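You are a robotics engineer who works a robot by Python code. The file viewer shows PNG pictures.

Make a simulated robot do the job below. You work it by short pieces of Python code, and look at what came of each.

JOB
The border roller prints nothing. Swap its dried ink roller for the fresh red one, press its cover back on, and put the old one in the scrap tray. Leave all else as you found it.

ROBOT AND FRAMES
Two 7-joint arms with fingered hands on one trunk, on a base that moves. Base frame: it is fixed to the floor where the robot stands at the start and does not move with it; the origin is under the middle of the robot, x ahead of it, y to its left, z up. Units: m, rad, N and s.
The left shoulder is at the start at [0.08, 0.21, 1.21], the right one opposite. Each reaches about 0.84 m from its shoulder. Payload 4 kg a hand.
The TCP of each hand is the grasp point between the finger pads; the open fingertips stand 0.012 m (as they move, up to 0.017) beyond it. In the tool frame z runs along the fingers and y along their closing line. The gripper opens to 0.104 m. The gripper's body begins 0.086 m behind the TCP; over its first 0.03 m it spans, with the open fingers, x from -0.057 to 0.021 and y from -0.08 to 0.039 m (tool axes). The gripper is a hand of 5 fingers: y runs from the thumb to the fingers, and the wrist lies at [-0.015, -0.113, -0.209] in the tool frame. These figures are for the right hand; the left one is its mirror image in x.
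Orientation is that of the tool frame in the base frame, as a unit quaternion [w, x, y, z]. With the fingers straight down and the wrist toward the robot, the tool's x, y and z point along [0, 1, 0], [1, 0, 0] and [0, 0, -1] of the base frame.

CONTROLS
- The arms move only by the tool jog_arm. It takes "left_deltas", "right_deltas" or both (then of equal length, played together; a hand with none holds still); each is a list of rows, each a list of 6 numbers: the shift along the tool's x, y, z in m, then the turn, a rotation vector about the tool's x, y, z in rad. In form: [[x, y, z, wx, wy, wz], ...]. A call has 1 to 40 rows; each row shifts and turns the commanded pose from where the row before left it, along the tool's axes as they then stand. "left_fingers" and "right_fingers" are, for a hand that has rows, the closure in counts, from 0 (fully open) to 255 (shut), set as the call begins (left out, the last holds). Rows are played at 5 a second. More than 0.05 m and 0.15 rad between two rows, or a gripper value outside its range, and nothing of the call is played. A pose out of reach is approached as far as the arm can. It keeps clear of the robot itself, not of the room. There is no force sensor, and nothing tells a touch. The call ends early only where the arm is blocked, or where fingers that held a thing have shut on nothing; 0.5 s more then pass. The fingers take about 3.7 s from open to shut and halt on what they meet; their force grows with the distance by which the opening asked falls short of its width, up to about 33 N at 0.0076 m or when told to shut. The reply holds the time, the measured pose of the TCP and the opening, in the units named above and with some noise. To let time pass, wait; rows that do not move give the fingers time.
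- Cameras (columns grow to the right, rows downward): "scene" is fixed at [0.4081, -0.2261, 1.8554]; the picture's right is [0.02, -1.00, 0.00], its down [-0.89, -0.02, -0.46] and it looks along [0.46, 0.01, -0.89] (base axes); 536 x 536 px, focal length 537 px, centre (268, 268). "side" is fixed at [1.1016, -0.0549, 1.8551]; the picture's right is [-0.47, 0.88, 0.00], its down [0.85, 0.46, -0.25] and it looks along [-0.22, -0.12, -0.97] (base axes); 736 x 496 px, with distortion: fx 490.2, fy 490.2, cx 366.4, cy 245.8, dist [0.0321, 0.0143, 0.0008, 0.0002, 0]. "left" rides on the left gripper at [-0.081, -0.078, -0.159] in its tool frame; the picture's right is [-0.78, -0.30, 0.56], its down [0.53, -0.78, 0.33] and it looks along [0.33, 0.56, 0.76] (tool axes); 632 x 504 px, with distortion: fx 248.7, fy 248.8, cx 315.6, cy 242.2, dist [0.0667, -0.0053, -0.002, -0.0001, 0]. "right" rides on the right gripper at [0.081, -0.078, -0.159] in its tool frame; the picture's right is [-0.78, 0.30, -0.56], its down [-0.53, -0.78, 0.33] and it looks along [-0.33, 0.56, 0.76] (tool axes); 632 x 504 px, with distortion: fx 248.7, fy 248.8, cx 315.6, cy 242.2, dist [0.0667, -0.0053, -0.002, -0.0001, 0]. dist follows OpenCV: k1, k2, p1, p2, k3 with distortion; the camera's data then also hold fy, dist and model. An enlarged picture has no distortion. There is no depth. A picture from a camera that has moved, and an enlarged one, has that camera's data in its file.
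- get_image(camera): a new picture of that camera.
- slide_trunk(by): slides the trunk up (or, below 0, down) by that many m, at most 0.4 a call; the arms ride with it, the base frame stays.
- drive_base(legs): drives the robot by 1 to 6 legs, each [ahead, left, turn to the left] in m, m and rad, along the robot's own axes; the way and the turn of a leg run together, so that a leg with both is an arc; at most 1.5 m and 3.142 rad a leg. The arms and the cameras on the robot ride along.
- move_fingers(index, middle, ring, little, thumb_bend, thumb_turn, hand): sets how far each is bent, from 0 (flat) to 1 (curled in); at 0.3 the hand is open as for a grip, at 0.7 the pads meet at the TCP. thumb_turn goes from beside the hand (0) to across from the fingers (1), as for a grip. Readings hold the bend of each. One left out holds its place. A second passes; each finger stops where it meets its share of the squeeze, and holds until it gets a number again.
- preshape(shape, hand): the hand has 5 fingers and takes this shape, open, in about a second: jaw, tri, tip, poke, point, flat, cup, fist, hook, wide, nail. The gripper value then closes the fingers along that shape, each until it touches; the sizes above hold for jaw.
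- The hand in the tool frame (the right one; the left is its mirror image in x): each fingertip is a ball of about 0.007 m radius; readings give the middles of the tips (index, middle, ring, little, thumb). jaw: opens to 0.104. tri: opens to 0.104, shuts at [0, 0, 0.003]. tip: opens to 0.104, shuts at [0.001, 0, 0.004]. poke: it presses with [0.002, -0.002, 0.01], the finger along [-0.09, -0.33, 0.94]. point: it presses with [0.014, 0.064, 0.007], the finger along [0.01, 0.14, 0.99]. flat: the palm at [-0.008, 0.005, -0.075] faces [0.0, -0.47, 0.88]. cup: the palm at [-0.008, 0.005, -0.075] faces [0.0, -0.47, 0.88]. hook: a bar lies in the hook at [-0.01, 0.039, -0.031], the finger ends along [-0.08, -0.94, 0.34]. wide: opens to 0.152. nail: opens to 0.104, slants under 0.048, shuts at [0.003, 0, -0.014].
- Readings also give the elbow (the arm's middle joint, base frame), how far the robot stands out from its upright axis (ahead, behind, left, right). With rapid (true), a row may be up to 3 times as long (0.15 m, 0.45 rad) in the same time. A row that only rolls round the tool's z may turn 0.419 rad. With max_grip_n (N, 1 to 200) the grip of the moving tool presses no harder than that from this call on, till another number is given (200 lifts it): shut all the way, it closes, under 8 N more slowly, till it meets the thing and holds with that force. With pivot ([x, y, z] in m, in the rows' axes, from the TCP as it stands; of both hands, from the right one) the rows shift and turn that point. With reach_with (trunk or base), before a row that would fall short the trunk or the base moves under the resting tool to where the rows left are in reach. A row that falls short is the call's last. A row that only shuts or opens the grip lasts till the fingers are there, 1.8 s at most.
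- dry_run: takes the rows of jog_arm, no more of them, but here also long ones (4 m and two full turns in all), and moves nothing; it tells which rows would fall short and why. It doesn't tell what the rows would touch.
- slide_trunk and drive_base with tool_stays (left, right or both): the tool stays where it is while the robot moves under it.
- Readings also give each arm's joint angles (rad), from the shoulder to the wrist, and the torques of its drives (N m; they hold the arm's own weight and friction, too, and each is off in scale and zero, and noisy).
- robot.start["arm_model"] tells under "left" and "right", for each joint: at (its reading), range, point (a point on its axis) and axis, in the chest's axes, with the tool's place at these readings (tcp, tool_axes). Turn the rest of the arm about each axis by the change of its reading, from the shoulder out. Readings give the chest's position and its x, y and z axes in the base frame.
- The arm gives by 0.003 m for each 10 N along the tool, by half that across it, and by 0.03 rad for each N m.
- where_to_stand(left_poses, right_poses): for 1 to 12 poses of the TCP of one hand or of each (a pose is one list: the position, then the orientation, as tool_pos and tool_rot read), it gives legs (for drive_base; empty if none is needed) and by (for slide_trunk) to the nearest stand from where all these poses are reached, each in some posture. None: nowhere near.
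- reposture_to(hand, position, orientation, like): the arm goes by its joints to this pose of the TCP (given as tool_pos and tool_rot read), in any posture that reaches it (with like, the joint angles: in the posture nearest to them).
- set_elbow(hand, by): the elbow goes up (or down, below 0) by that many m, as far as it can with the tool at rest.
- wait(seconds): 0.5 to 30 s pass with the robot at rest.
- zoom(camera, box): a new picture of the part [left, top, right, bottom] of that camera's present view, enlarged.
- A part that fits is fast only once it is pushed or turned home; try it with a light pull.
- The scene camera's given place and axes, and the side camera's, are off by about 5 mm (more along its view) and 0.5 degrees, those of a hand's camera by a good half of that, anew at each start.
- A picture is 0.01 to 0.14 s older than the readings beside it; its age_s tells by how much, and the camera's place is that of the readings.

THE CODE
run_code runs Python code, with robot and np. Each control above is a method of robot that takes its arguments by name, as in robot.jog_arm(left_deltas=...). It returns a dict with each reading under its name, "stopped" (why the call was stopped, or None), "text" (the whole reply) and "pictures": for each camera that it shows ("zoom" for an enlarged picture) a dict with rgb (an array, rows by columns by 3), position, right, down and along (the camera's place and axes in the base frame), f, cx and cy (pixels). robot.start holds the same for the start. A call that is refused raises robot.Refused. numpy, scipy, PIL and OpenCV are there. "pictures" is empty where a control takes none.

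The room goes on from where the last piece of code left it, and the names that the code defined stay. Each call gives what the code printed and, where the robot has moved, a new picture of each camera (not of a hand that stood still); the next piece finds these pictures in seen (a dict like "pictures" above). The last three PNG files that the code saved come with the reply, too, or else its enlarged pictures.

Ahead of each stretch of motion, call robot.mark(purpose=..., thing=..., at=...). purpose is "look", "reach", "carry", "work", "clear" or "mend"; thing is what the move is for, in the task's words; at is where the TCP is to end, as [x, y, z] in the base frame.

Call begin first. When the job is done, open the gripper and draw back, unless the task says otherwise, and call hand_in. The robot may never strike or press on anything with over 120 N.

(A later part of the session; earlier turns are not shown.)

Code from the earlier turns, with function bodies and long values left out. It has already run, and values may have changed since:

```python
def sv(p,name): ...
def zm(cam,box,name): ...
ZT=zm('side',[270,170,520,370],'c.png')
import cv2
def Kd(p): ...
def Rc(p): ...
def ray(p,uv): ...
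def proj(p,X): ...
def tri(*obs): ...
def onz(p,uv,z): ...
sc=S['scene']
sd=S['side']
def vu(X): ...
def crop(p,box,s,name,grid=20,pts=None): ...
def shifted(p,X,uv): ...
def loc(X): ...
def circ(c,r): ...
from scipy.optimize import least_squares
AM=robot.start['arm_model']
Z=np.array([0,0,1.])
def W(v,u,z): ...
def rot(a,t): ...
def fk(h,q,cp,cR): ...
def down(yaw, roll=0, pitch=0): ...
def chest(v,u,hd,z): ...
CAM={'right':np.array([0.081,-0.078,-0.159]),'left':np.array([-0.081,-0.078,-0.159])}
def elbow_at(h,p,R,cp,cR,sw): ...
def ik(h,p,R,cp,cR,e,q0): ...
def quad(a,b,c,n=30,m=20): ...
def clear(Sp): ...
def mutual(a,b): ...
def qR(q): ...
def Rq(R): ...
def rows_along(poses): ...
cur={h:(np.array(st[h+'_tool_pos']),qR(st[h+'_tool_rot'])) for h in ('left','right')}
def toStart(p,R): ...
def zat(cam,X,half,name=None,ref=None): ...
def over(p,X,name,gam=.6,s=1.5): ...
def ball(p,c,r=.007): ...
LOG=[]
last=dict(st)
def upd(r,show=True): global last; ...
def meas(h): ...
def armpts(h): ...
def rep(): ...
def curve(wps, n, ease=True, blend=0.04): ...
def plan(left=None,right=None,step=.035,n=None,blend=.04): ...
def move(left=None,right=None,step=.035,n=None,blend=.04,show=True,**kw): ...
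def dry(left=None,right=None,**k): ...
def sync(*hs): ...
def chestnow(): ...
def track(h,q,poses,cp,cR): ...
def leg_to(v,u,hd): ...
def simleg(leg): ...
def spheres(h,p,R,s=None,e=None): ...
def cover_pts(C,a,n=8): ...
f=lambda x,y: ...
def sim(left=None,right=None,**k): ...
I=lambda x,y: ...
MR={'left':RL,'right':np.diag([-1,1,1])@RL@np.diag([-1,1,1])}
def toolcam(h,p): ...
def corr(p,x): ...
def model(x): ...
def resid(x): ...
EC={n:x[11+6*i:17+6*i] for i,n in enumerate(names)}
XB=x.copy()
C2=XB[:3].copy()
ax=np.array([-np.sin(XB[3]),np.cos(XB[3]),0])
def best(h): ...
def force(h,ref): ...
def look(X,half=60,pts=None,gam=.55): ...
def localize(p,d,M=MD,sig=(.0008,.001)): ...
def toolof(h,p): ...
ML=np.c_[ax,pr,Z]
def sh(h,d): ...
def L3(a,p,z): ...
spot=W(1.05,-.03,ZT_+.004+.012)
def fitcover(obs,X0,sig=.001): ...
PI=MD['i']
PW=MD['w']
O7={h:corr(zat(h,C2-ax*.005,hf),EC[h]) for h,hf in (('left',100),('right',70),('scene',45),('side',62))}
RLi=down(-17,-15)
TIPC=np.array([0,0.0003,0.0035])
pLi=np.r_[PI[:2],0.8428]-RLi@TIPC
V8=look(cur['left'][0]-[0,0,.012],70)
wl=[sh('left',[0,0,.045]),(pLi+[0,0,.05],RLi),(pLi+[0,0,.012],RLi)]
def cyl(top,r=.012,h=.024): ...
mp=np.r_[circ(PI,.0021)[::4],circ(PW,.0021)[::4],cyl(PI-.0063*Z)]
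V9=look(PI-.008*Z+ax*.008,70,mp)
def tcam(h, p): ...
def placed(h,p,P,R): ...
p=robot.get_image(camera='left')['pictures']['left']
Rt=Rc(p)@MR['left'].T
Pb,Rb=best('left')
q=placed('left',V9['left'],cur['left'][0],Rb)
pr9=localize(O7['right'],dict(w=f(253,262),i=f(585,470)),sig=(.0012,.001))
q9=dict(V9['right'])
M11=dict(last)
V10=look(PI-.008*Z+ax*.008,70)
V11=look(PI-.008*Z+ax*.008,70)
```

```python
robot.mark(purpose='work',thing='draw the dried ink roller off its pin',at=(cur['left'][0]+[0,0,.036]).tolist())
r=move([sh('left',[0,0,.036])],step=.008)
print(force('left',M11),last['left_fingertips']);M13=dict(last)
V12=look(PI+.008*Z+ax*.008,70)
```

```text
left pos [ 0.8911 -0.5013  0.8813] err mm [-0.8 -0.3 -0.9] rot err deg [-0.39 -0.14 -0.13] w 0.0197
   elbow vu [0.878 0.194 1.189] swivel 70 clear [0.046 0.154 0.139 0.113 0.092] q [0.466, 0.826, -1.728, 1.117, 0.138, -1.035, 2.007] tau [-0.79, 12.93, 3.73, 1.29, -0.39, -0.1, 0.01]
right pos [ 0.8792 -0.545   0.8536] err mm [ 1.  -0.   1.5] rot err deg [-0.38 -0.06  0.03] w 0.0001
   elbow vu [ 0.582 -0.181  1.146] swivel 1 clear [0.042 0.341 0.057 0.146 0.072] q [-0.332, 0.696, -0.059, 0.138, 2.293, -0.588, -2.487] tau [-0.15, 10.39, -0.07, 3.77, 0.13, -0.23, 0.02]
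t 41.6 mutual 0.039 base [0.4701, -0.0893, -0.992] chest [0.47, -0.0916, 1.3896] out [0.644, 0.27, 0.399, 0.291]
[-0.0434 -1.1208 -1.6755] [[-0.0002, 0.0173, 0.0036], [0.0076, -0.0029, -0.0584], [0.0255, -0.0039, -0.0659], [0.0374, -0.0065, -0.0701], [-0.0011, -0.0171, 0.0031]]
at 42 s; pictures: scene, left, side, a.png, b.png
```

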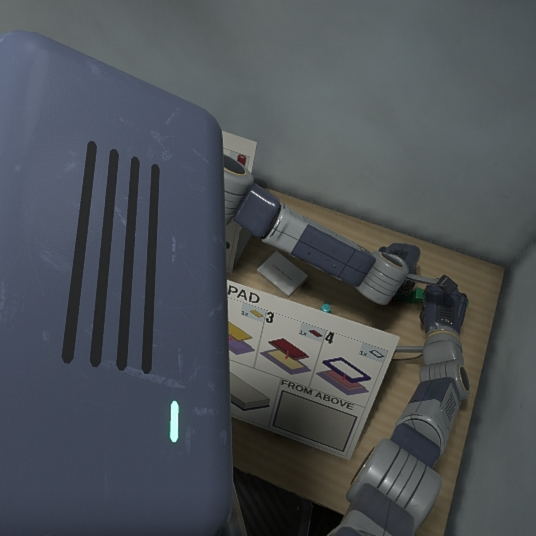

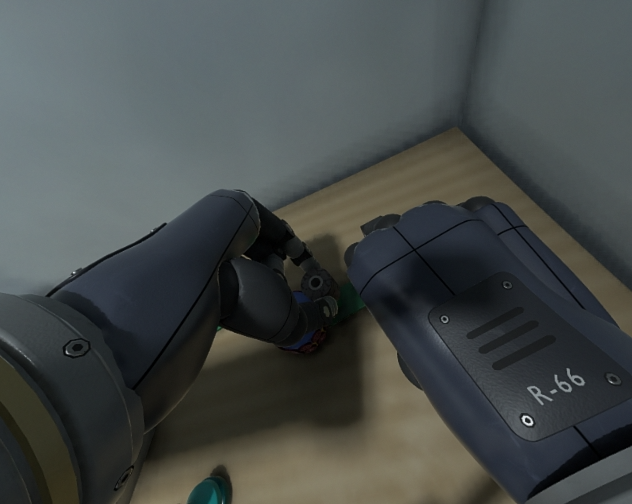

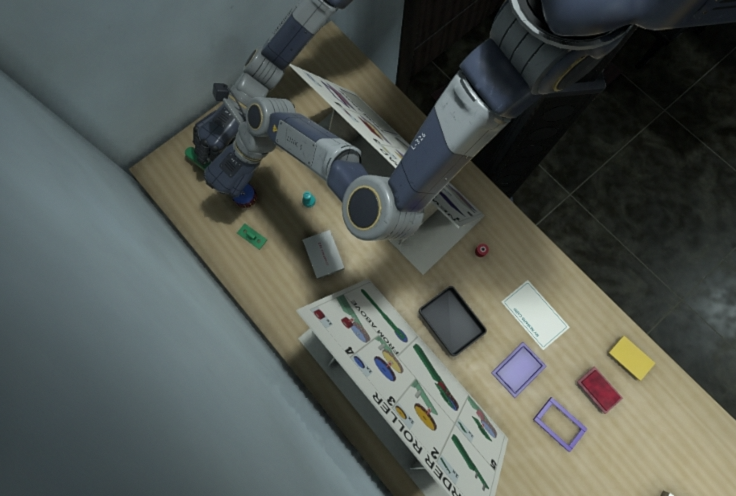

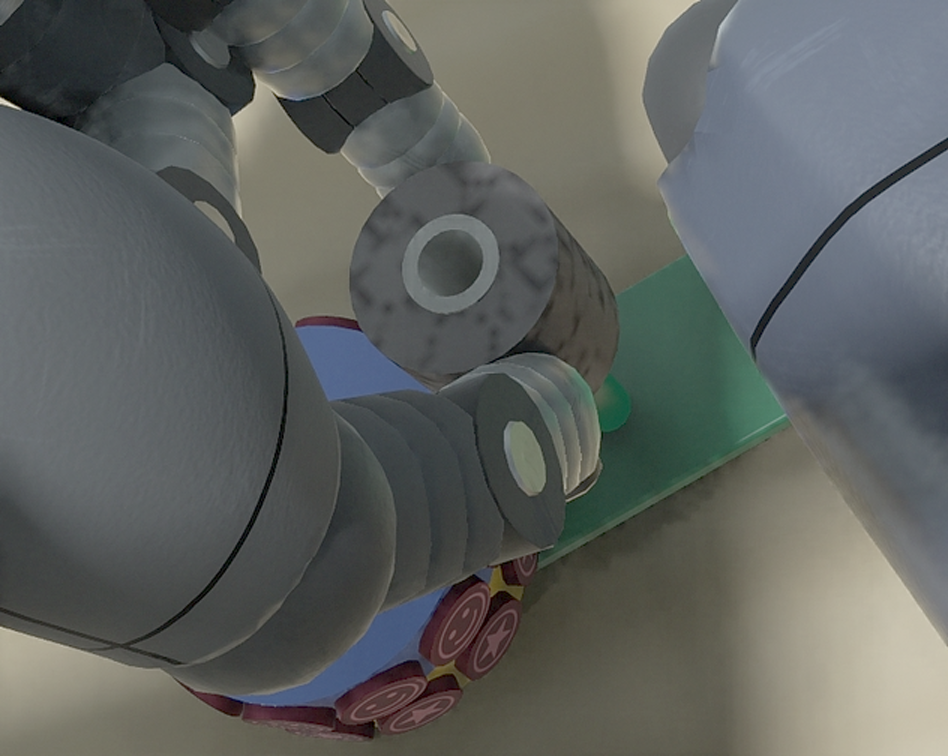

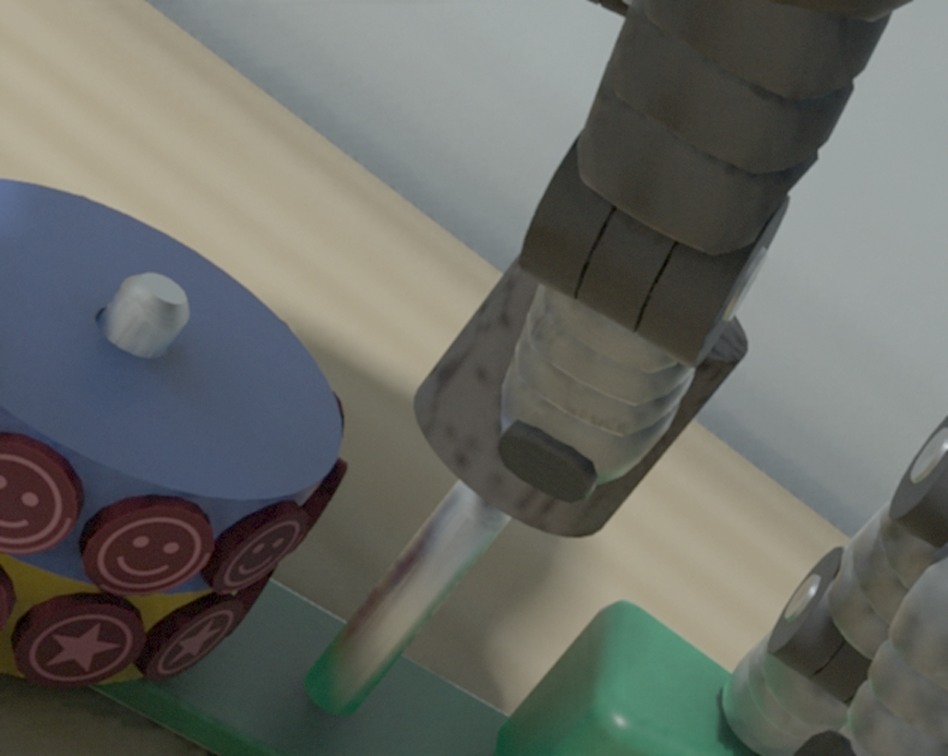

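```python
REF=dict(left=cur['left'],right=cur['right'],chest=chestnow())
sdc=corr(sd,EC['side']);ZTc=corr(ZT,EC['side'])
tr=[onz(ZTc,q,.84) for q in [(510,286),(599,401),(514,466),(423,351)]];print([vu(t) for t in tr]);TRAY=np.mean(tr,axis=0)
print('red',vu(XB[8:11]))
scc=corr(sc,EC['scene'])
pts=[tri((scc,a),(sdc,b)) for a,b in [((149,256),(458,227)),((399,337),(290,65)),((142,384),(484,215)),((256,142),(297,311)),((233,272),(371,279))]]
for X,e in pts: print(X,vu(X),e)
_sp=spheres
def spheres(h,p,R,s=None,e=None):
    L=_sp(h,p,R,s,e)
    if h=='left':
        ex=np.array([[0,.025,.003,.008],[0,-.027,.003,.009],[0,.045,-.035,.01],[0,-.04,-.04,.012],[0,-.045,-.08,.02],[.02,.01,-.045,.018],[.04,.01,-.06,.016]])
        L=np.r_[L,np.c_[p+ex[:,:3]@R.T,ex[:,3]]]
    return L
cp,cR=chestnow();sR=cp+cR@np.array(AM['right']['point'][1]);TH=np.radians(38)
def turn(p,t): return sR+rot(Z,t)@(p-sR)
Rtray=down(-30,-15);ptray=np.r_[TRAY[:2],.848]
up=(turn(np.r_[TRAY[:2],1.085],-TH),rot(Z,-TH)@down(-15,-15));print(vu(up[0]))
wl=[sh('left',[0,0,.06]),up];wr=[sh('right',[0,0,.022])]
sim(wl,wr,step=.03)
C,_=plan(wl,wr,step=.03);o=track('left',last['left_joint angles'],C['left'],cp,cR);Sp=o[-1][2]
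for t in np.linspace(0,TH,9):
    S_=Sp.copy();S_[:,:3]=[turn(x,t) for x in Sp[:,:3]];print(round(t,2),clear(S_).round(3))
cpB,cRB=turn(cp,TH),rot(Z,TH)@cR;print(vu(cpB))
pred=XB[8:11]+[0,0,-.0047]
o2=track('left',o[-1][0],curve([(turn(up[0],TH),rot(Z,TH)@up[1]),(ptray+[0,0,.1],Rtray),(ptray,Rtray),(ptray+[0,0,.05],Rtray),(pred+[0,0,.05],Rtray),(pred,Rtray),(pred+[0,0,.05],Rtray),(turn(up[0],TH),rot(Z,TH)@up[1])],30,blend=.01),cpB,cRB)
for x in o2[::2]: print(x[0].round(2),round(x[1]),clear(x[2]).round(3))
```

```text
[array([0.7961, 0.3318, 0.84  ]), array([0.8063, 0.4489, 0.84  ]), array([0.8947, 0.4412, 0.84  ]), array([0.888 , 0.3244, 0.84  ])]
red [0.6957 0.3198 0.8477]
[ 0.8287 -0.0256  1.0846] [0.7824 0.2742 1.0846] [0.0019 0.0019]
[ 0.6988 -0.4212  1.0846] [ 0.8035 -0.1417  1.0846] [0.0003 0.0003]
[0.6858 0.0206 0.8268] [0.6324 0.2659 0.8268] [0.0009 0.0009]
[ 1.0723 -0.1905  1.0857] [1.0691 0.2079 1.0857] [0.0003 0.0003]
[ 0.9311 -0.1369  0.8307] [0.918  0.2072 0.8307] [0.005 0.005]
[1.0731 0.0104 1.085 ]
left n 13 clear [0.048 0.135 0.14  0.024 0.04 ] sw 97 q [ 1.21  1.47 -1.87  1.64  1.23 -0.62  0.75] margin [0.66 0.69 0.7  0.91 1.63 0.86 1.01]
right n 13 clear [0.043 0.342 0.057 0.147 0.071] sw 8 q [-0.29  0.6  -0.18  0.38  2.19 -0.49 -2.27] margin [1.54 1.45 2.39 0.06 0.56 1.41 0.49]
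mutual [0.025 0.025 0.022 0.019 0.032 0.055 0.081 0.108 0.135 0.163 0.189 0.21  0.223 0.227]
0.0 [0.238 0.135 0.339 0.024 0.243]
0.08 [0.23  0.094 0.397 0.041 0.243]
0.17 [0.212 0.045 0.445 0.063 0.243]
0.25 [0.19  0.029 0.488 0.089 0.243]
0.33 [0.165 0.033 0.53  0.118 0.243]
0.41 [0.135 0.057 0.569 0.149 0.243]
0.5 [0.111 0.087 0.591 0.184 0.243]
0.58 [0.103 0.121 0.594 0.223 0.243]
0.66 [0.11  0.157 0.594 0.265 0.243]
[0.3271 0.0738 1.3896]
[ 1.21  1.47 -1.87  1.64  1.23 -0.62  0.75] 97 [0.11  0.157 0.594 0.265 0.243]
[ 1.2   1.43 -1.9   1.59  1.26 -0.56  0.65] 97 [0.115 0.145 0.594 0.264 0.22 ]
[ 1.16  1.32 -1.97  1.44  1.42 -0.46  0.33] 98 [0.108 0.115 0.594 0.263 0.164]
[ 1.13  1.16 -1.96  1.24  1.64 -0.45 -0.13] 93 [0.079 0.085 0.594 0.263 0.105]
[ 1.08  1.   -1.91  1.06  1.71 -0.43 -0.35] 88 [0.068 0.055 0.594 0.263 0.046]
[ 1.06  0.94 -1.88  0.98  1.75 -0.43 -0.45] 85 [0.068 0.045 0.594 0.263 0.026]
[ 1.16  1.06 -2.04  1.22  1.61 -0.36 -0.17] 93 [0.065 0.082 0.594 0.289 0.055]
[ 1.27  1.1  -2.22  1.43  1.22 -0.25  0.25] 99 [0.078 0.127 0.594 0.343 0.053]
[ 1.51  0.99 -2.27  1.61  0.87 -0.34  0.39] 88 [0.056 0.173 0.594 0.397 0.052]
[ 1.55  0.9  -2.34  1.51  0.81 -0.26  0.36] 87 [0.052 0.171 0.594 0.413 0.011]
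[ 1.59  0.96 -2.3   1.65  0.8  -0.36  0.39] 85 [0.046 0.185 0.594 0.412 0.05 ]
[ 1.53  1.02 -2.15  1.71  0.86 -0.48  0.45] 83 [0.062 0.18  0.594 0.379 0.095]
[ 1.45  1.08 -2.    1.73  0.93 -0.59  0.52] 81 [0.077 0.173 0.594 0.344 0.14 ]
[ 1.37  1.16 -1.85  1.71  1.01 -0.69  0.58] 81 [0.09  0.166 0.594 0.31  0.185]
[ 1.28  1.25 -1.73  1.67  1.1  -0.77  0.62] 82 [0.104 0.159 0.594 0.278 0.227]
[ 1.25  1.28 -1.69  1.64  1.13 -0.8   0.63] 82 [0.11  0.157 0.594 0.265 0.243]
at 42 s; pictures: none, as the robot has not moved
```

```python
up=(W(1.04,0.005,1.11),rot(Z,-TH)@down(-10,-15))
wl=[sh('left',L3(18,3,40)),up];wr=[sh('right',[0,0,.02])]
sim(wl,wr,step=.035,blend=.02)
robot.mark(purpose='carry',thing='dried ink roller, to the scrap tray',at=ptray.tolist())
r=move(wl,wr,step=.035,blend=.02);print(last['left_fingertips'])
O13={h:corr(zat(h,C2-ax*.005,hf),EC[h]) for h,hf in (('left',53),('right',70),('scene',45),('side',62))}
Sp=spheres('left',*meas('left'),*armpts('left')[:2]);cl=[]
for t in np.linspace(0,TH,15):
    S_=Sp.copy();S_[:,:3]=[turn(x,t) for x in Sp[:,:3]];cl.append(clear(S_))
print(np.min(cl,axis=0))
if np.min(cl)>.03 and last['left_gripper_width']>.015:
    Ma=dict(last)
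    r=robot.drive_base(legs=[[-0.208*TH,-0.0774*TH,TH]],tool_stays='right');upd(r,False);cur['left']=best('left');rep();print(r['text'][:150],vu(chestnow()[0]))
over(O13['right'],mp,'b.png')
```

```text
left n 11 clear [0.048 0.148 0.14  0.061 0.04 ] sw 93 q [ 1.25  1.46 -1.8   1.82  1.02 -0.77  1.03] margin [0.62 0.7  0.73 0.74 1.84 0.88 1.01]
right n 11 clear [0.043 0.342 0.057 0.147 0.071] sw 8 q [-0.29  0.61 -0.16  0.36  2.2  -0.5  -2.29] margin [1.54 1.45 2.4  0.06 0.56 1.41 0.49]
mutual [0.025 0.028 0.031 0.042 0.066 0.094 0.124 0.155 0.184 0.208 0.224 0.229]
left pos [ 0.9706 -0.3701  1.1078] err mm [-1.6 -0.7 -2.2] rot err deg [-0.43  0.06 -0.04] w 0.0197
   elbow vu [0.885 0.404 1.366] swivel 94 clear [0.212 0.155 0.337 0.062 0.266] q [1.251, 1.477, -1.817, 1.84, 1.0, -0.757, 1.07] tau [-0.63, 11.91, 5.51, 0.01, -0.21, 0.57, 0.07]
right pos [ 0.8778 -0.5437  0.873 ] err mm [-0.4  1.3  0.9] rot err deg [-0.01  0.07  0.06] w 0.0001
   elbow vu [ 0.555 -0.184  1.131] swivel 9 clear [0.044 0.345 0.058 0.148 0.092] q [-0.29, 0.595, -0.168, 0.386, 2.185, -0.49, -2.272] tau [0.2, 11.88, 0.54, 5.75, 0.56, -0.83, 0.11]
t 44.7 mutual 0.226 base [0.4701, -0.0893, -0.992] chest [0.4722, -0.0908, 1.3901] out [0.643, 0.27, 0.566, 0.289]
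[[-0.0002, 0.0173, 0.0036], [0.0076, -0.0029, -0.0584], [0.0255, -0.0039, -0.0659], [0.0374, -0.0065, -0.0701], [0.0001, -0.0174, 0.0023]]
[0.0688 0.0663 0.3367 0.0624 0.2657]
left pos [0.8994 0.037  1.1097] err mm [-0.5 -1.3 -0.4] rot err deg [-0.03 -0.02  0.01] w 0.0203
   elbow vu [0.462 0.581 1.37 ] swivel 95 clear [0.077 0.187 0.596 0.287 0.268] q [1.253, 1.478, -1.815, 1.841, 1.0, -0.757, 1.07] tau [-0.62, 12.32, 5.39, -0.19, -0.13, 0.65, 0.09]
right pos [ 0.8765 -0.5487  0.872 ] err mm [-1.7 -3.7 -0.1] rot err deg [-0.07 -0.46  0.15] w 0.0001
   elbow vu [ 0.556 -0.179  1.132] swivel 5 clear [0.045 0.347 0.055 0.147 0.091] q [0.354, 0.586, -0.077, 0.4, 2.087, -0.503, -2.248] tau [-0.01, 12.37, 0.42, 5.74, 0.6, -0.76, 0.06]
t 50.9 mutual 0.32 base [0.3299, -0.0471, -0.329] chest [0.3354, -0.0473, 1.3907] out [0.703, 0.27, 0.565, 0.397]
t: 50.9
left_tool_pos: [0.8994, 0.037, 1.1097]
left_tool_rot: [0.085, 0.761, 0.636, -0.098]
left_gripper_width: 0.0203
left_shape: tip
left_bend: [0.6 [0.33   0.0765 1.3907]
at 51 s; pictures: scene, right, left, side, b.png
```

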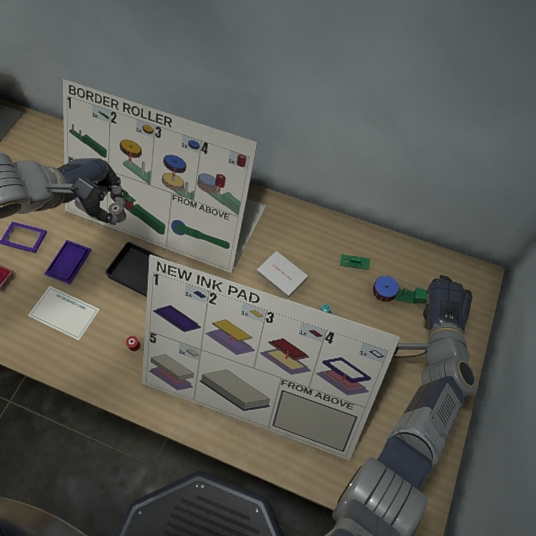

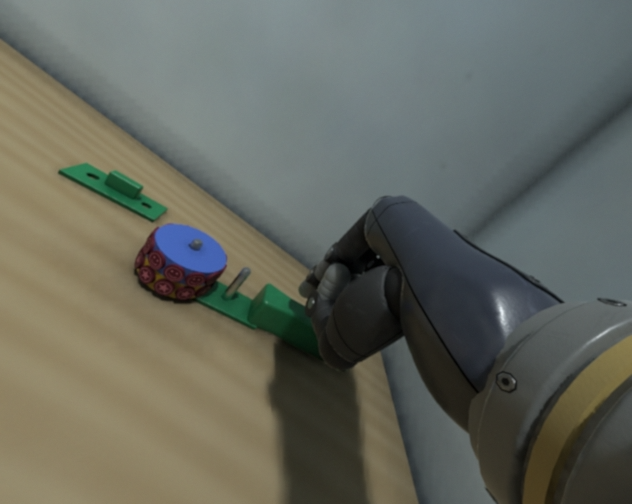

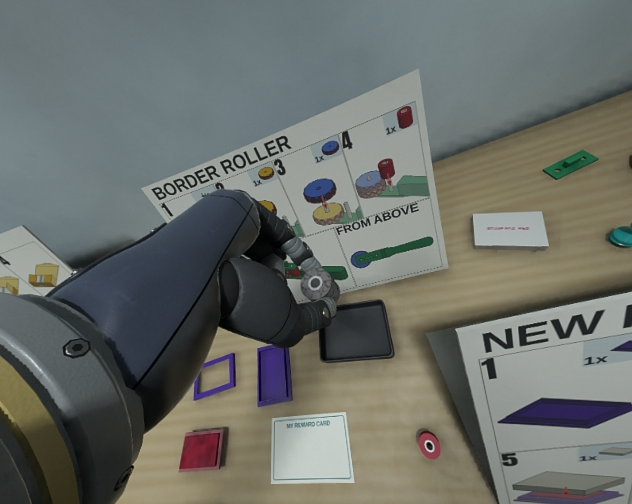

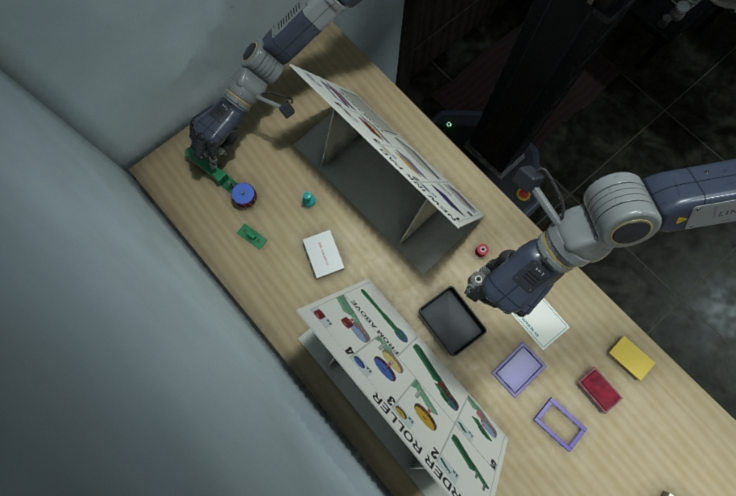

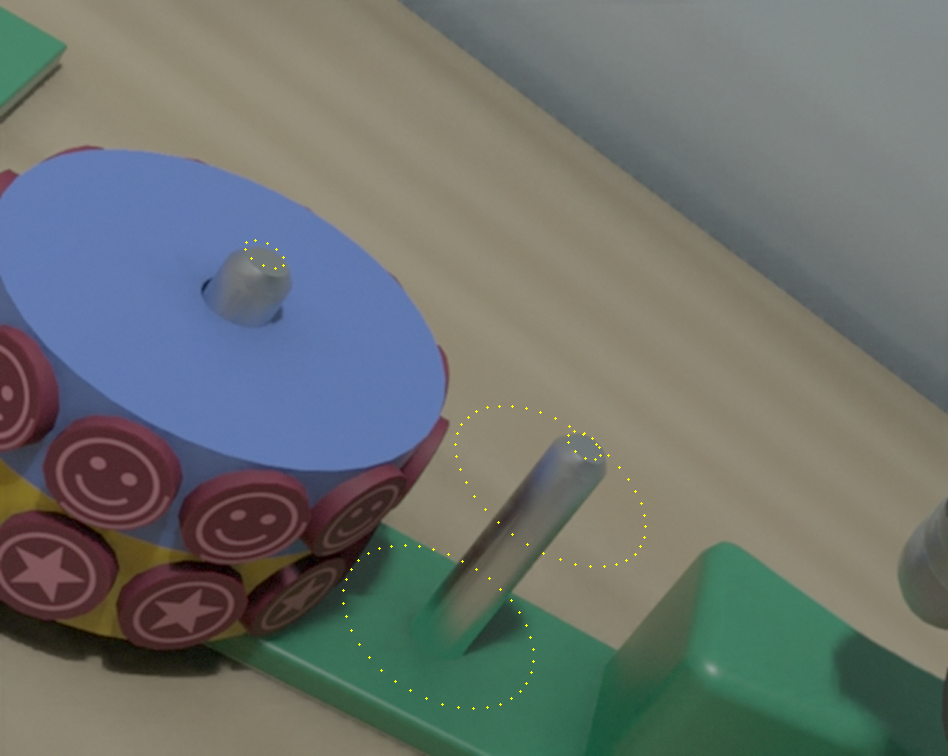

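```python
RED=XB[8:11].copy();UPB=cur['left']
R1=corr(zat('left',RED,53),EC['left']);over(R1,cyl(RED),'c.png')
pl_=corr(seen['left'],EC['left']);print([vu(onz(pl_,q,.84)) for q in [(382,299),(395,358),(320,363)]])
ptray=np.r_[TRAY[:2],.8465]
wl=[(ptray+[0,0,.09],Rtray),(ptray+[0,0,.004],Rtray)];sim(wl,step=.03)
r=move(wl,step=.03);M14=dict(last)
z=corr(zat('left',ptray,130),EC['left']);over(z,None,'a.png',.5)
z=corr(zat('side',ptray,62),EC['side']);over(z,None,'b.png',.5)
```

```text
[array([0.886 , 0.3293, 0.84  ]), array([0.794 , 0.3347, 0.84  ]), array([0.8052, 0.4561, 0.84  ])]
left n 12 clear [0.068 0.036 0.596 0.263 0.009] sw 87 q [ 1.04  0.92 -1.9   0.93  1.83 -0.4  -0.54] margin [0.62 0.69 0.48 0.73 1.03 1.24 1.93]
right n 12 clear [0.043 0.345 0.057 0.147 0.091] sw 3 q [ 0.35  0.6  -0.06  0.36  2.1  -0.51 -2.27] margin [1.52 1.56 2.5  0.32 0.76 1.49 0.73]
mutual [0.32 0.32 0.32 0.32 0.32 0.32 0.32 0.32 0.32 0.32 0.32 0.32 0.32]
left pos [0.929 0.055 0.85 ] err mm [ 0.3 -1.3 -0.5] rot err deg [-0.29  0.11  0.03] w 0.0204
   elbow vu [0.488 0.507 1.21 ] swivel 83 clear [0.067 0.035 0.596 0.262 0.008] q [1.061, 0.895, -1.866, 0.932, 1.792, -0.41, -0.538] tau [-0.64, 13.7, 4.34, 1.19, 0.42, 0.46, -0.01]
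right pos [ 0.8766 -0.5487  0.8718] err mm [-1.6 -3.7 -0.3] rot err deg [-0.07 -0.46  0.15] w 0.0001
   elbow vu [ 0.557 -0.178  1.13 ] swivel 4 clear [0.044 0.347 0.055 0.147 0.091] q [0.353, 0.588, -0.073, 0.394, 2.089, -0.504, -2.253] tau [-0.03, 12.07, 0.28, 5.94, 0.62, -0.83, 0.1]
t 54.3 mutual 0.32 base [0.3299, -0.0471, -0.329] chest [0.3364, -0.0471, 1.3906] out [0.703, 0.27, 0.499, 0.397]
at 54 s; pictures: scene, left, side, c.png, a.png, b.png
```

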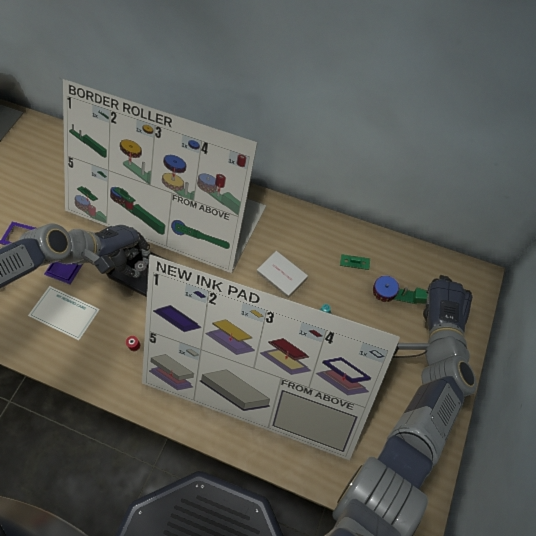

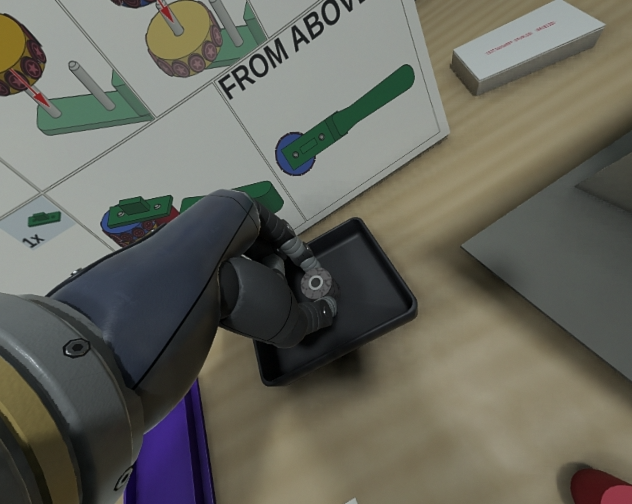

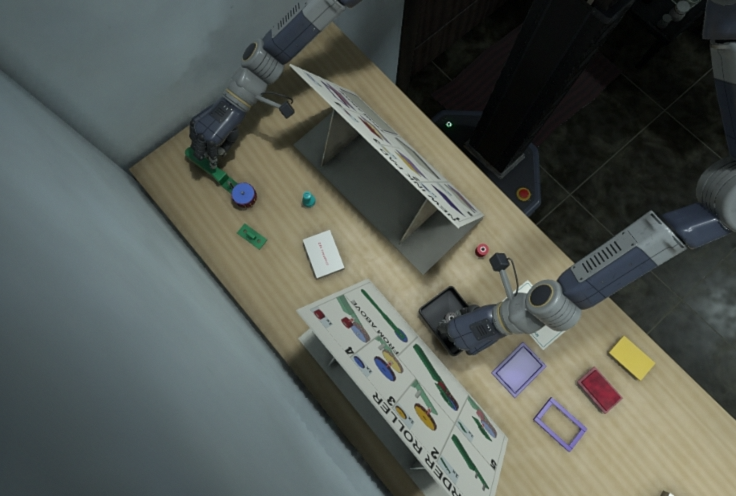

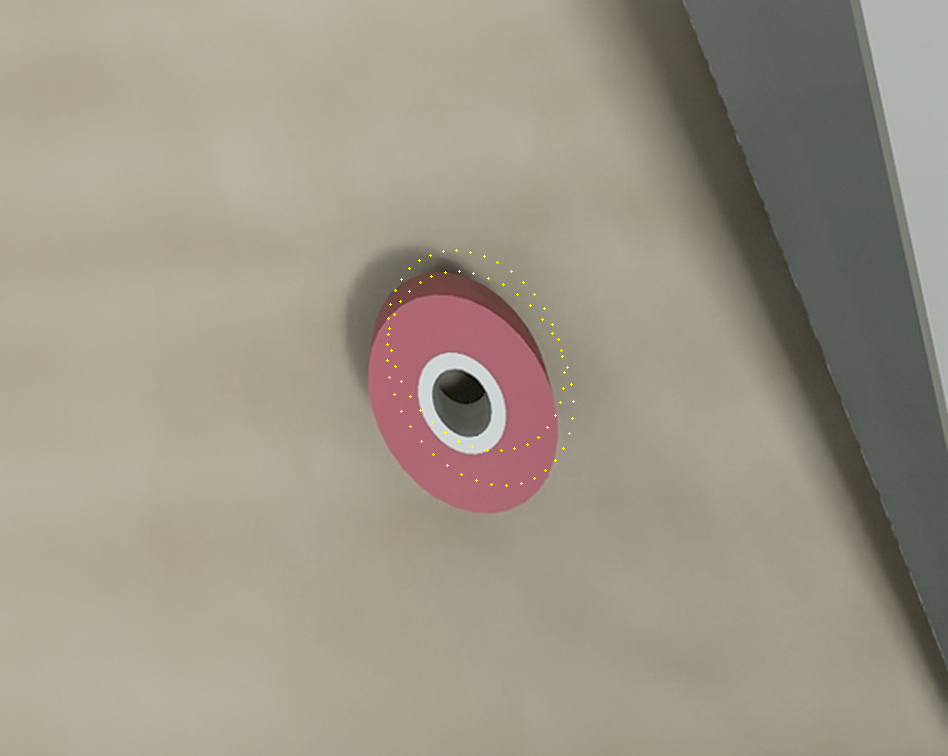

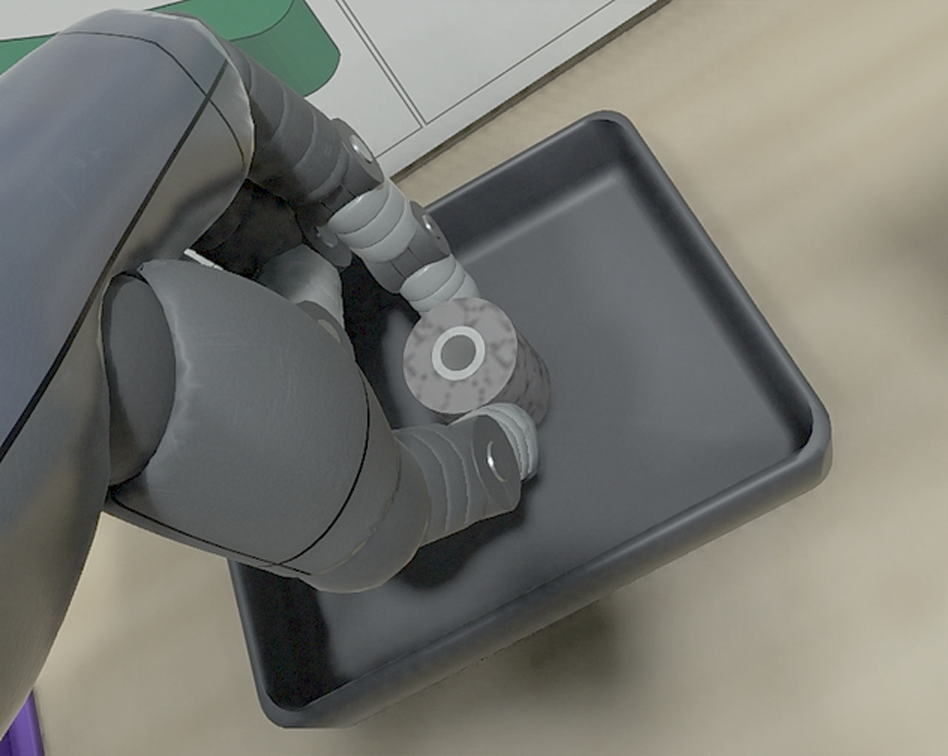

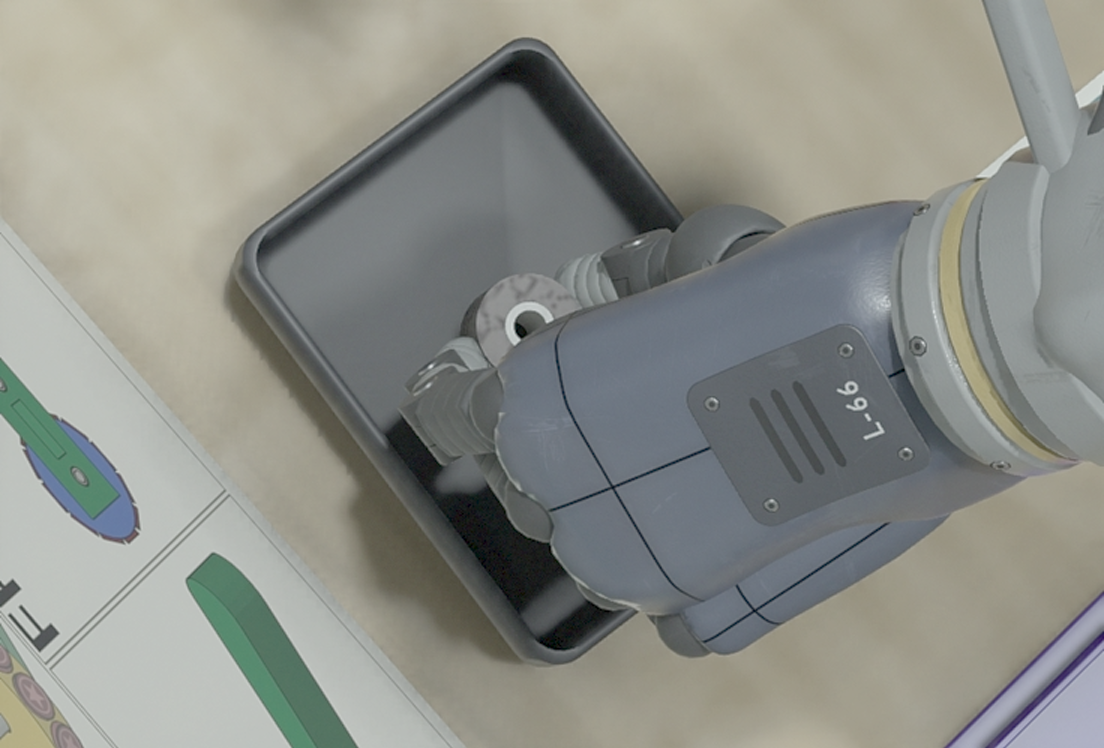

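```python
r1=onz(R1,f(462,403),.848);print(r1,RED)
RED=np.r_[(.7*r1+.3*RED)[:2],.848]
r=move([sh('left',[0,0,-.004])],n=2,show=False);print(force('left',M14))
robot.mark(purpose='clear',thing='dried ink roller in the scrap tray',at=cur['left'][0].tolist())
r=move([cur['left']],n=1,left_fingers=160,show=False);print(last['left_gripper_width'])
Rred=down(-30,-15);pred=np.r_[RED[:2],.848-.0075]-Rred@TIPC
robot.mark(purpose='reach',thing='fresh red ink roller',at=pred.tolist())
wl=[sh('left',[0,0,.055]),(pred+[0,0,.06],Rred),(pred+[0,0,.022],Rred)];sim(wl,step=.025,blend=.02)
r=move(wl,step=.025,blend=.02);M15=dict(last)
R2=corr(zat('left',RED,70),EC['left']);over(R2,cyl(RED),'a.png')
R2s=corr(zat('side',RED,62),EC['side']);R2c=corr(zat('scene',RED,45),EC['scene'])
Pb,Rb=best('left');tl=Pb+np.array(last['left_fingertips'])@Rb.T
for p,n in ((R2s,'b.png'),(R2c,'c.png')): over(p,np.r_[cyl(RED),ball(p,tl[0],.0065),ball(p,tl[4],.008)],n)
```

```text
[0.7628 0.052  0.848 ] [0.7642 0.0481 0.8477]
[-0.0575  0.7116  0.9435]
0.0394
left n 14 clear [0.049 0.034 0.596 0.263 0.005] sw 87 q [ 1.59  0.93 -2.35  1.57  0.78 -0.28  0.39] margin [0.26 1.02 0.21 0.88 1.07 1.59 2.46]
right n 14 clear [0.042 0.345 0.057 0.147 0.091] sw 3 q [ 0.35  0.6  -0.07  0.37  2.1  -0.51 -2.26] margin [1.52 1.56 2.5  0.33 0.77 1.49 0.74]
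mutual [0.32 0.32 0.32 0.32 0.32 0.32 0.32 0.32 0.32 0.32 0.32 0.32 0.32 0.32 0.32]
left pos [0.7629 0.0519 0.8653] err mm [-0.5  0.1 -0.6] rot err deg [-0.29  0.11  0.03] w 0.0397
   elbow vu [0.368 0.533 1.219] swivel 86 clear [0.051 0.178 0.596 0.416 0.023] q [1.614, 0.916, -2.349, 1.564, 0.812, -0.279, 0.337] tau [-0.46, 8.11, 3.21, 2.38, 0.15, 0.83, 0.0]
right pos [ 0.8765 -0.5487  0.8721] err mm [-1.7 -3.7  0. ] rot err deg [-0.07 -0.46  0.15] w 0.0001
   elbow vu [ 0.555 -0.179  1.13 ] swivel 5 clear [0.045 0.347 0.055 0.147 0.091] q [0.353, 0.59, -0.072, 0.389, 2.091, -0.504, -2.257] tau [0.04, 11.59, 0.02, 5.99, 0.54, -0.84, 0.11]
t 59.9 mutual 0.32 base [0.3299, -0.0471, -0.329] chest [0.3356, -0.0478, 1.3901] out [0.702, 0.27, 0.53, 0.397]
at 60 s; pictures: scene, left, side, a.png, b.png, c.png
```

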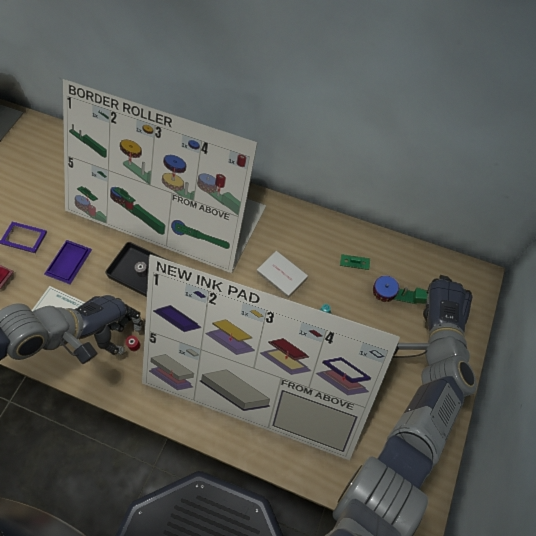

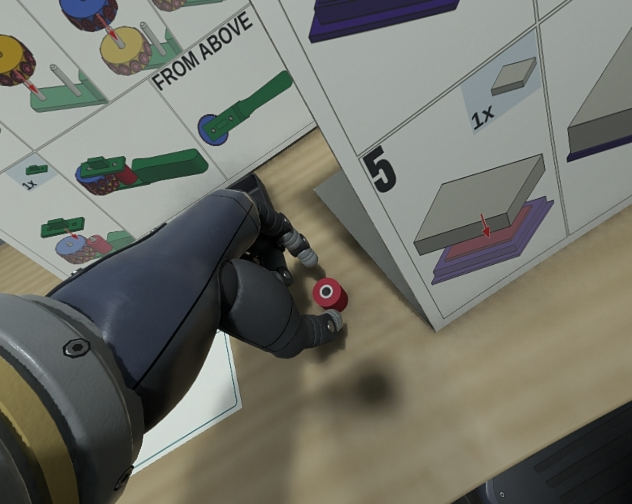

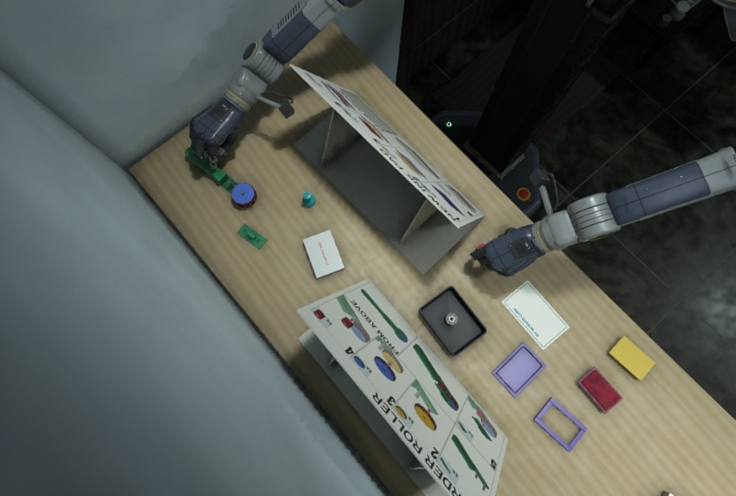

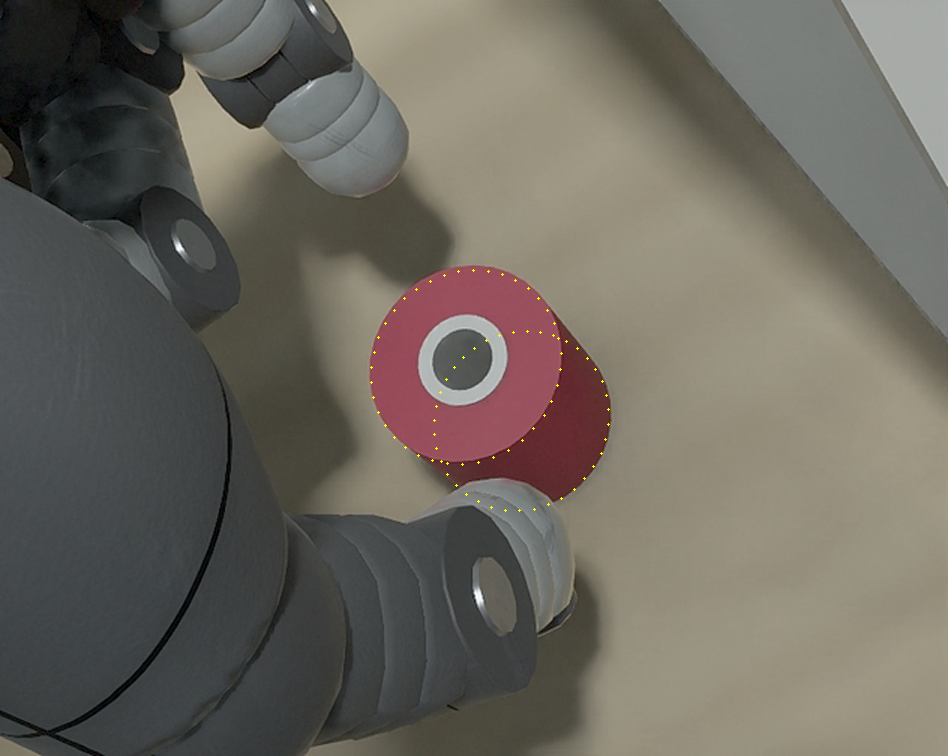

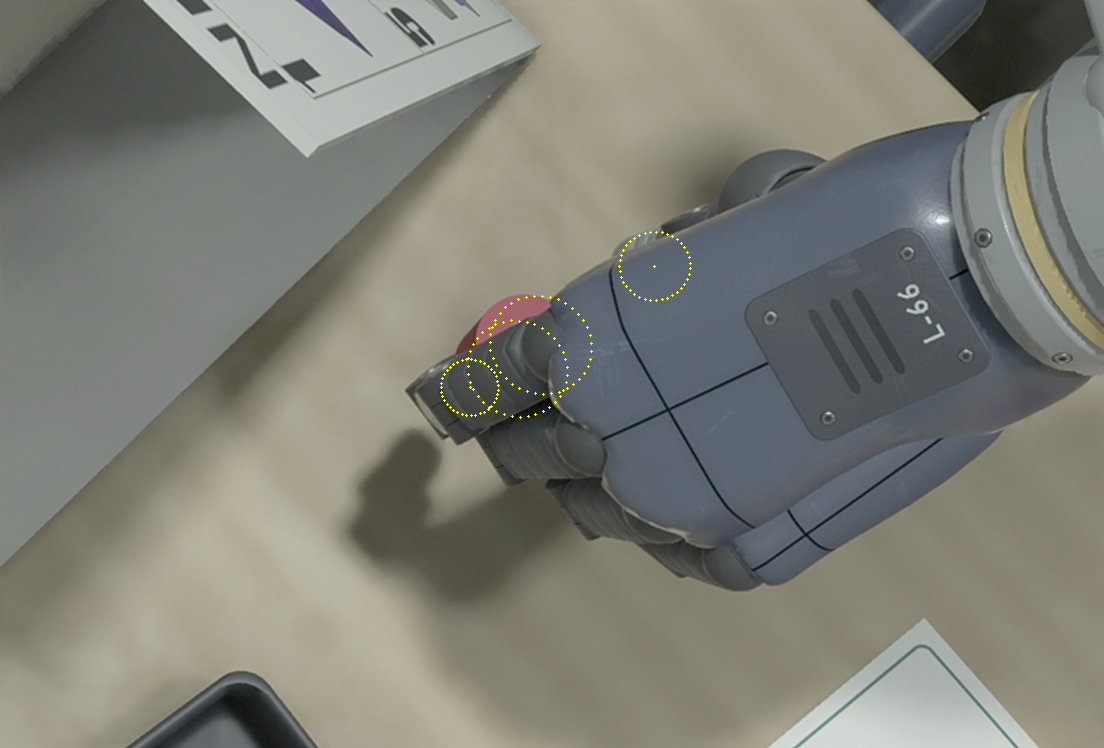

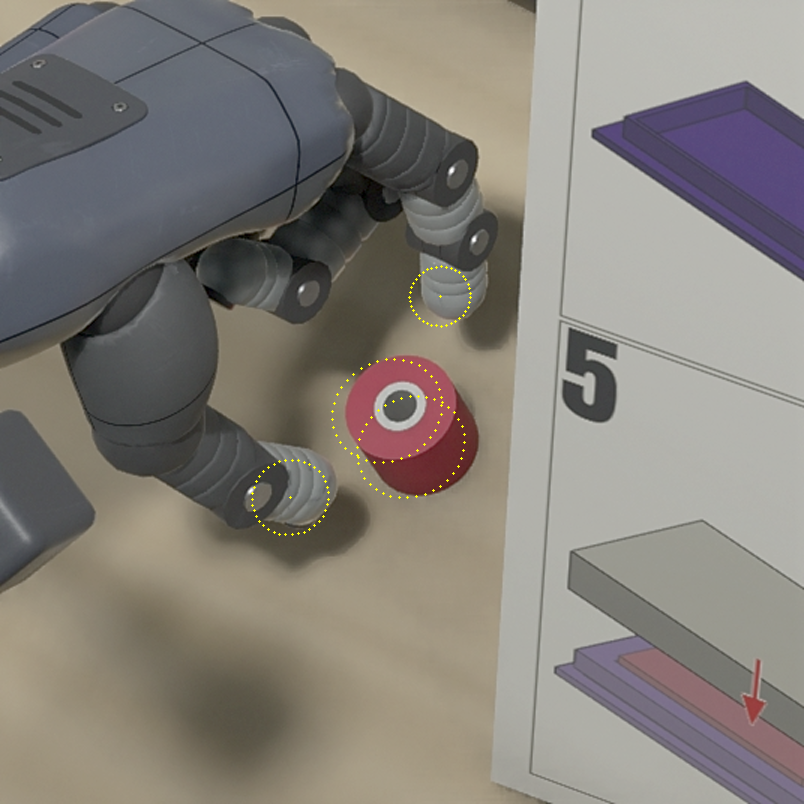

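```python
from scipy.ndimage import map_coordinates,gaussian_filter
def edge_search(p,uv,nrm,rng):
    im=gaussian_filter((np.asarray(p['rgb'])/255.)**.6,(.8,.8,0));t=np.arange(-rng,rng+.01,.25);out=[];wt=[]
    for q,n in zip(uv,nrm):
        xy=q+np.outer(t,n);v=np.stack([map_coordinates(im[...,c],[xy[:,1],xy[:,0]],order=1,mode='nearest') for c in range(3)],1)
        g=np.linalg.norm(v[4:]-v[:-4],axis=1);i=g.argmax();lo,hi=max(0,i-4),i+5
        out.append(q+n*(t[2:-2][lo:hi]@g[lo:hi]**2)/max((g[lo:hi]**2).sum(),1e-12));wt.append(g[i])
    return np.array(out),np.array(wt)
def cyl_edges(p,top,axis,parts,r=.012,h=.024,rr=.00555):
    a=np.cross(axis,[0.3,1,0.1]);a/=np.linalg.norm(a);b=np.cross(axis,a);t=np.linspace(0,2*np.pi,48,endpoint=False)
    rad=np.outer(np.cos(t),a)+np.outer(np.sin(t),b);tan=np.cross(axis,rad);X=[];T=[]
    if 't' in parts: X.append(top+r*rad);T.append(tan)
    if 'r' in parts: X.append(top+rr*rad[::2]);T.append(tan[::2])
    c=p['position']-top;c=c-axis*(c@axis);D=np.linalg.norm(c);c/=D;s=np.cross(axis,c);al=np.arccos(r/D)
    if 'b' in parts:
        t=np.linspace(-al,al,24);rd=np.outer(np.cos(t),c)+np.outer(np.sin(t),s);X.append(top-h*axis+r*rd);T.append(np.cross(axis,rd))
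    if 's' in parts:
        for sg in (-1,1):
            X.append(top+r*(np.cos(al)*c+sg*np.sin(al)*s)-np.outer(np.linspace(.08,.92,10)*h,axis));T.append(np.tile(axis,(10,1)))
    return np.concatenate(X),np.concatenate(T)
def edgefit(fn,x0,prior=None,rngs=(6,3,2,1.5),show=None,masks=None):
    # fn(x) -> list of (pic,X,T)
    x=np.array(x0,float)
    for rng in rngs:
        D=[]
        for k,(p,X,T) in enumerate(fn(x)):
            uv=proj(p,X);tn=proj(p,X+T*1e-4)-uv;n=np.c_[-tn[:,1],tn[:,0]];n/=np.linalg.norm(n,axis=1)[:,None]
            e,w=edge_search(p,uv,n,rng+.5);ok=(w>.012)&(uv>3).all(1)&(uv[:,0]<p['rgb'].shape[1]-3)&(uv[:,1]<p['rgb'].shape[0]-3)
            if masks and masks[k]:
                for poly in masks[k]:
                    pl=np.array([f(*v) for v in poly],np.float32);ok&=np.array([cv2.pointPolygonTest(pl,(float(a),float(b)),False)<0 for a,b in uv])
            D.append((e,n,ok))
        def rs(x):
            r=[(((proj(p,X)-e)*n).sum(1))[ok] for (p,X,T),(e,n,ok) in zip(fn(x),D)]
            r=np.concatenate(r);r=np.sign(r)*np.sqrt(np.log1p((r/.5)**2))
            return np.r_[r,prior(x)] if prior else r
        s=least_squares(rs,x,x_scale=1e-3);x=s.x
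    cov=np.linalg.pinv(s.jac.T@s.jac)
    if show:
        for (p,X,T),nme,(e,n,ok) in zip(fn(x),show,D):
            if nme: over(p,X[ok],nme,.55)
    return x,np.sqrt(np.diag(cov)),np.median(np.abs(s.fun))
def tilt(x,base=Z):
    a=base+np.array([x[0],x[1],0]);return a/np.linalg.norm(a)
R0=down(0,-15)  # hand frame levelled: x ahead (closing line), y left
def inhand(p,uv,z0,name=None,free=True,mask=None):
    q=placed('left',p,np.zeros(3),R0);t0=onz(q,uv,z0)
    x,sd_,m=edgefit(lambda x:[(q,*cyl_edges(q,x[:3],tilt(x[3:5]),'trbs',rr=x[5]))],np.r_[t0,0,0,.00555],prior=None if free else (lambda x:x[3:5]/.003),show=[name],masks=[mask])
    print('top mm',(x[:3]*1e3).round(2),'tilt deg',np.degrees(x[3:5]).round(2),'ring',round(x[5]*1e3,2),'sd',(sd_*1e3).round(2),round(m,2));return x
xo10=inhand(V10['left'],f(511,319),.0048);xo11=inhand(V11['left'],f(504,312),.0048);xo12=inhand(V12['left'],f(450,263),.0048,'a.png')
xr=inhand(R2,f(463,360),-.018,'b.png')
```

```text
top mm [-1.88 -1.61  8.14] tilt deg [0.9  0.31] ring 5.56 sd [0.07 0.04 0.15 1.8  1.54 0.03] 0.52
top mm [-1.18 -1.3   8.65] tilt deg [0.73 0.35] ring 5.56 sd [0.08 0.04 0.16 2.03 1.69 0.03] 0.48
top mm [-0.86 -1.4   8.51] tilt deg [0.87 0.28] ring 5.52 sd [0.09 0.04 0.18 2.9  1.74 0.03] 0.61
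top mm [ -0.53  -2.23 -15.18] tilt deg [0.96 0.31] ring 5.55 sd [0.07 0.04 0.18 1.97 1.56 0.03] 0.4
at 60 s; pictures: a.png, b.png
```

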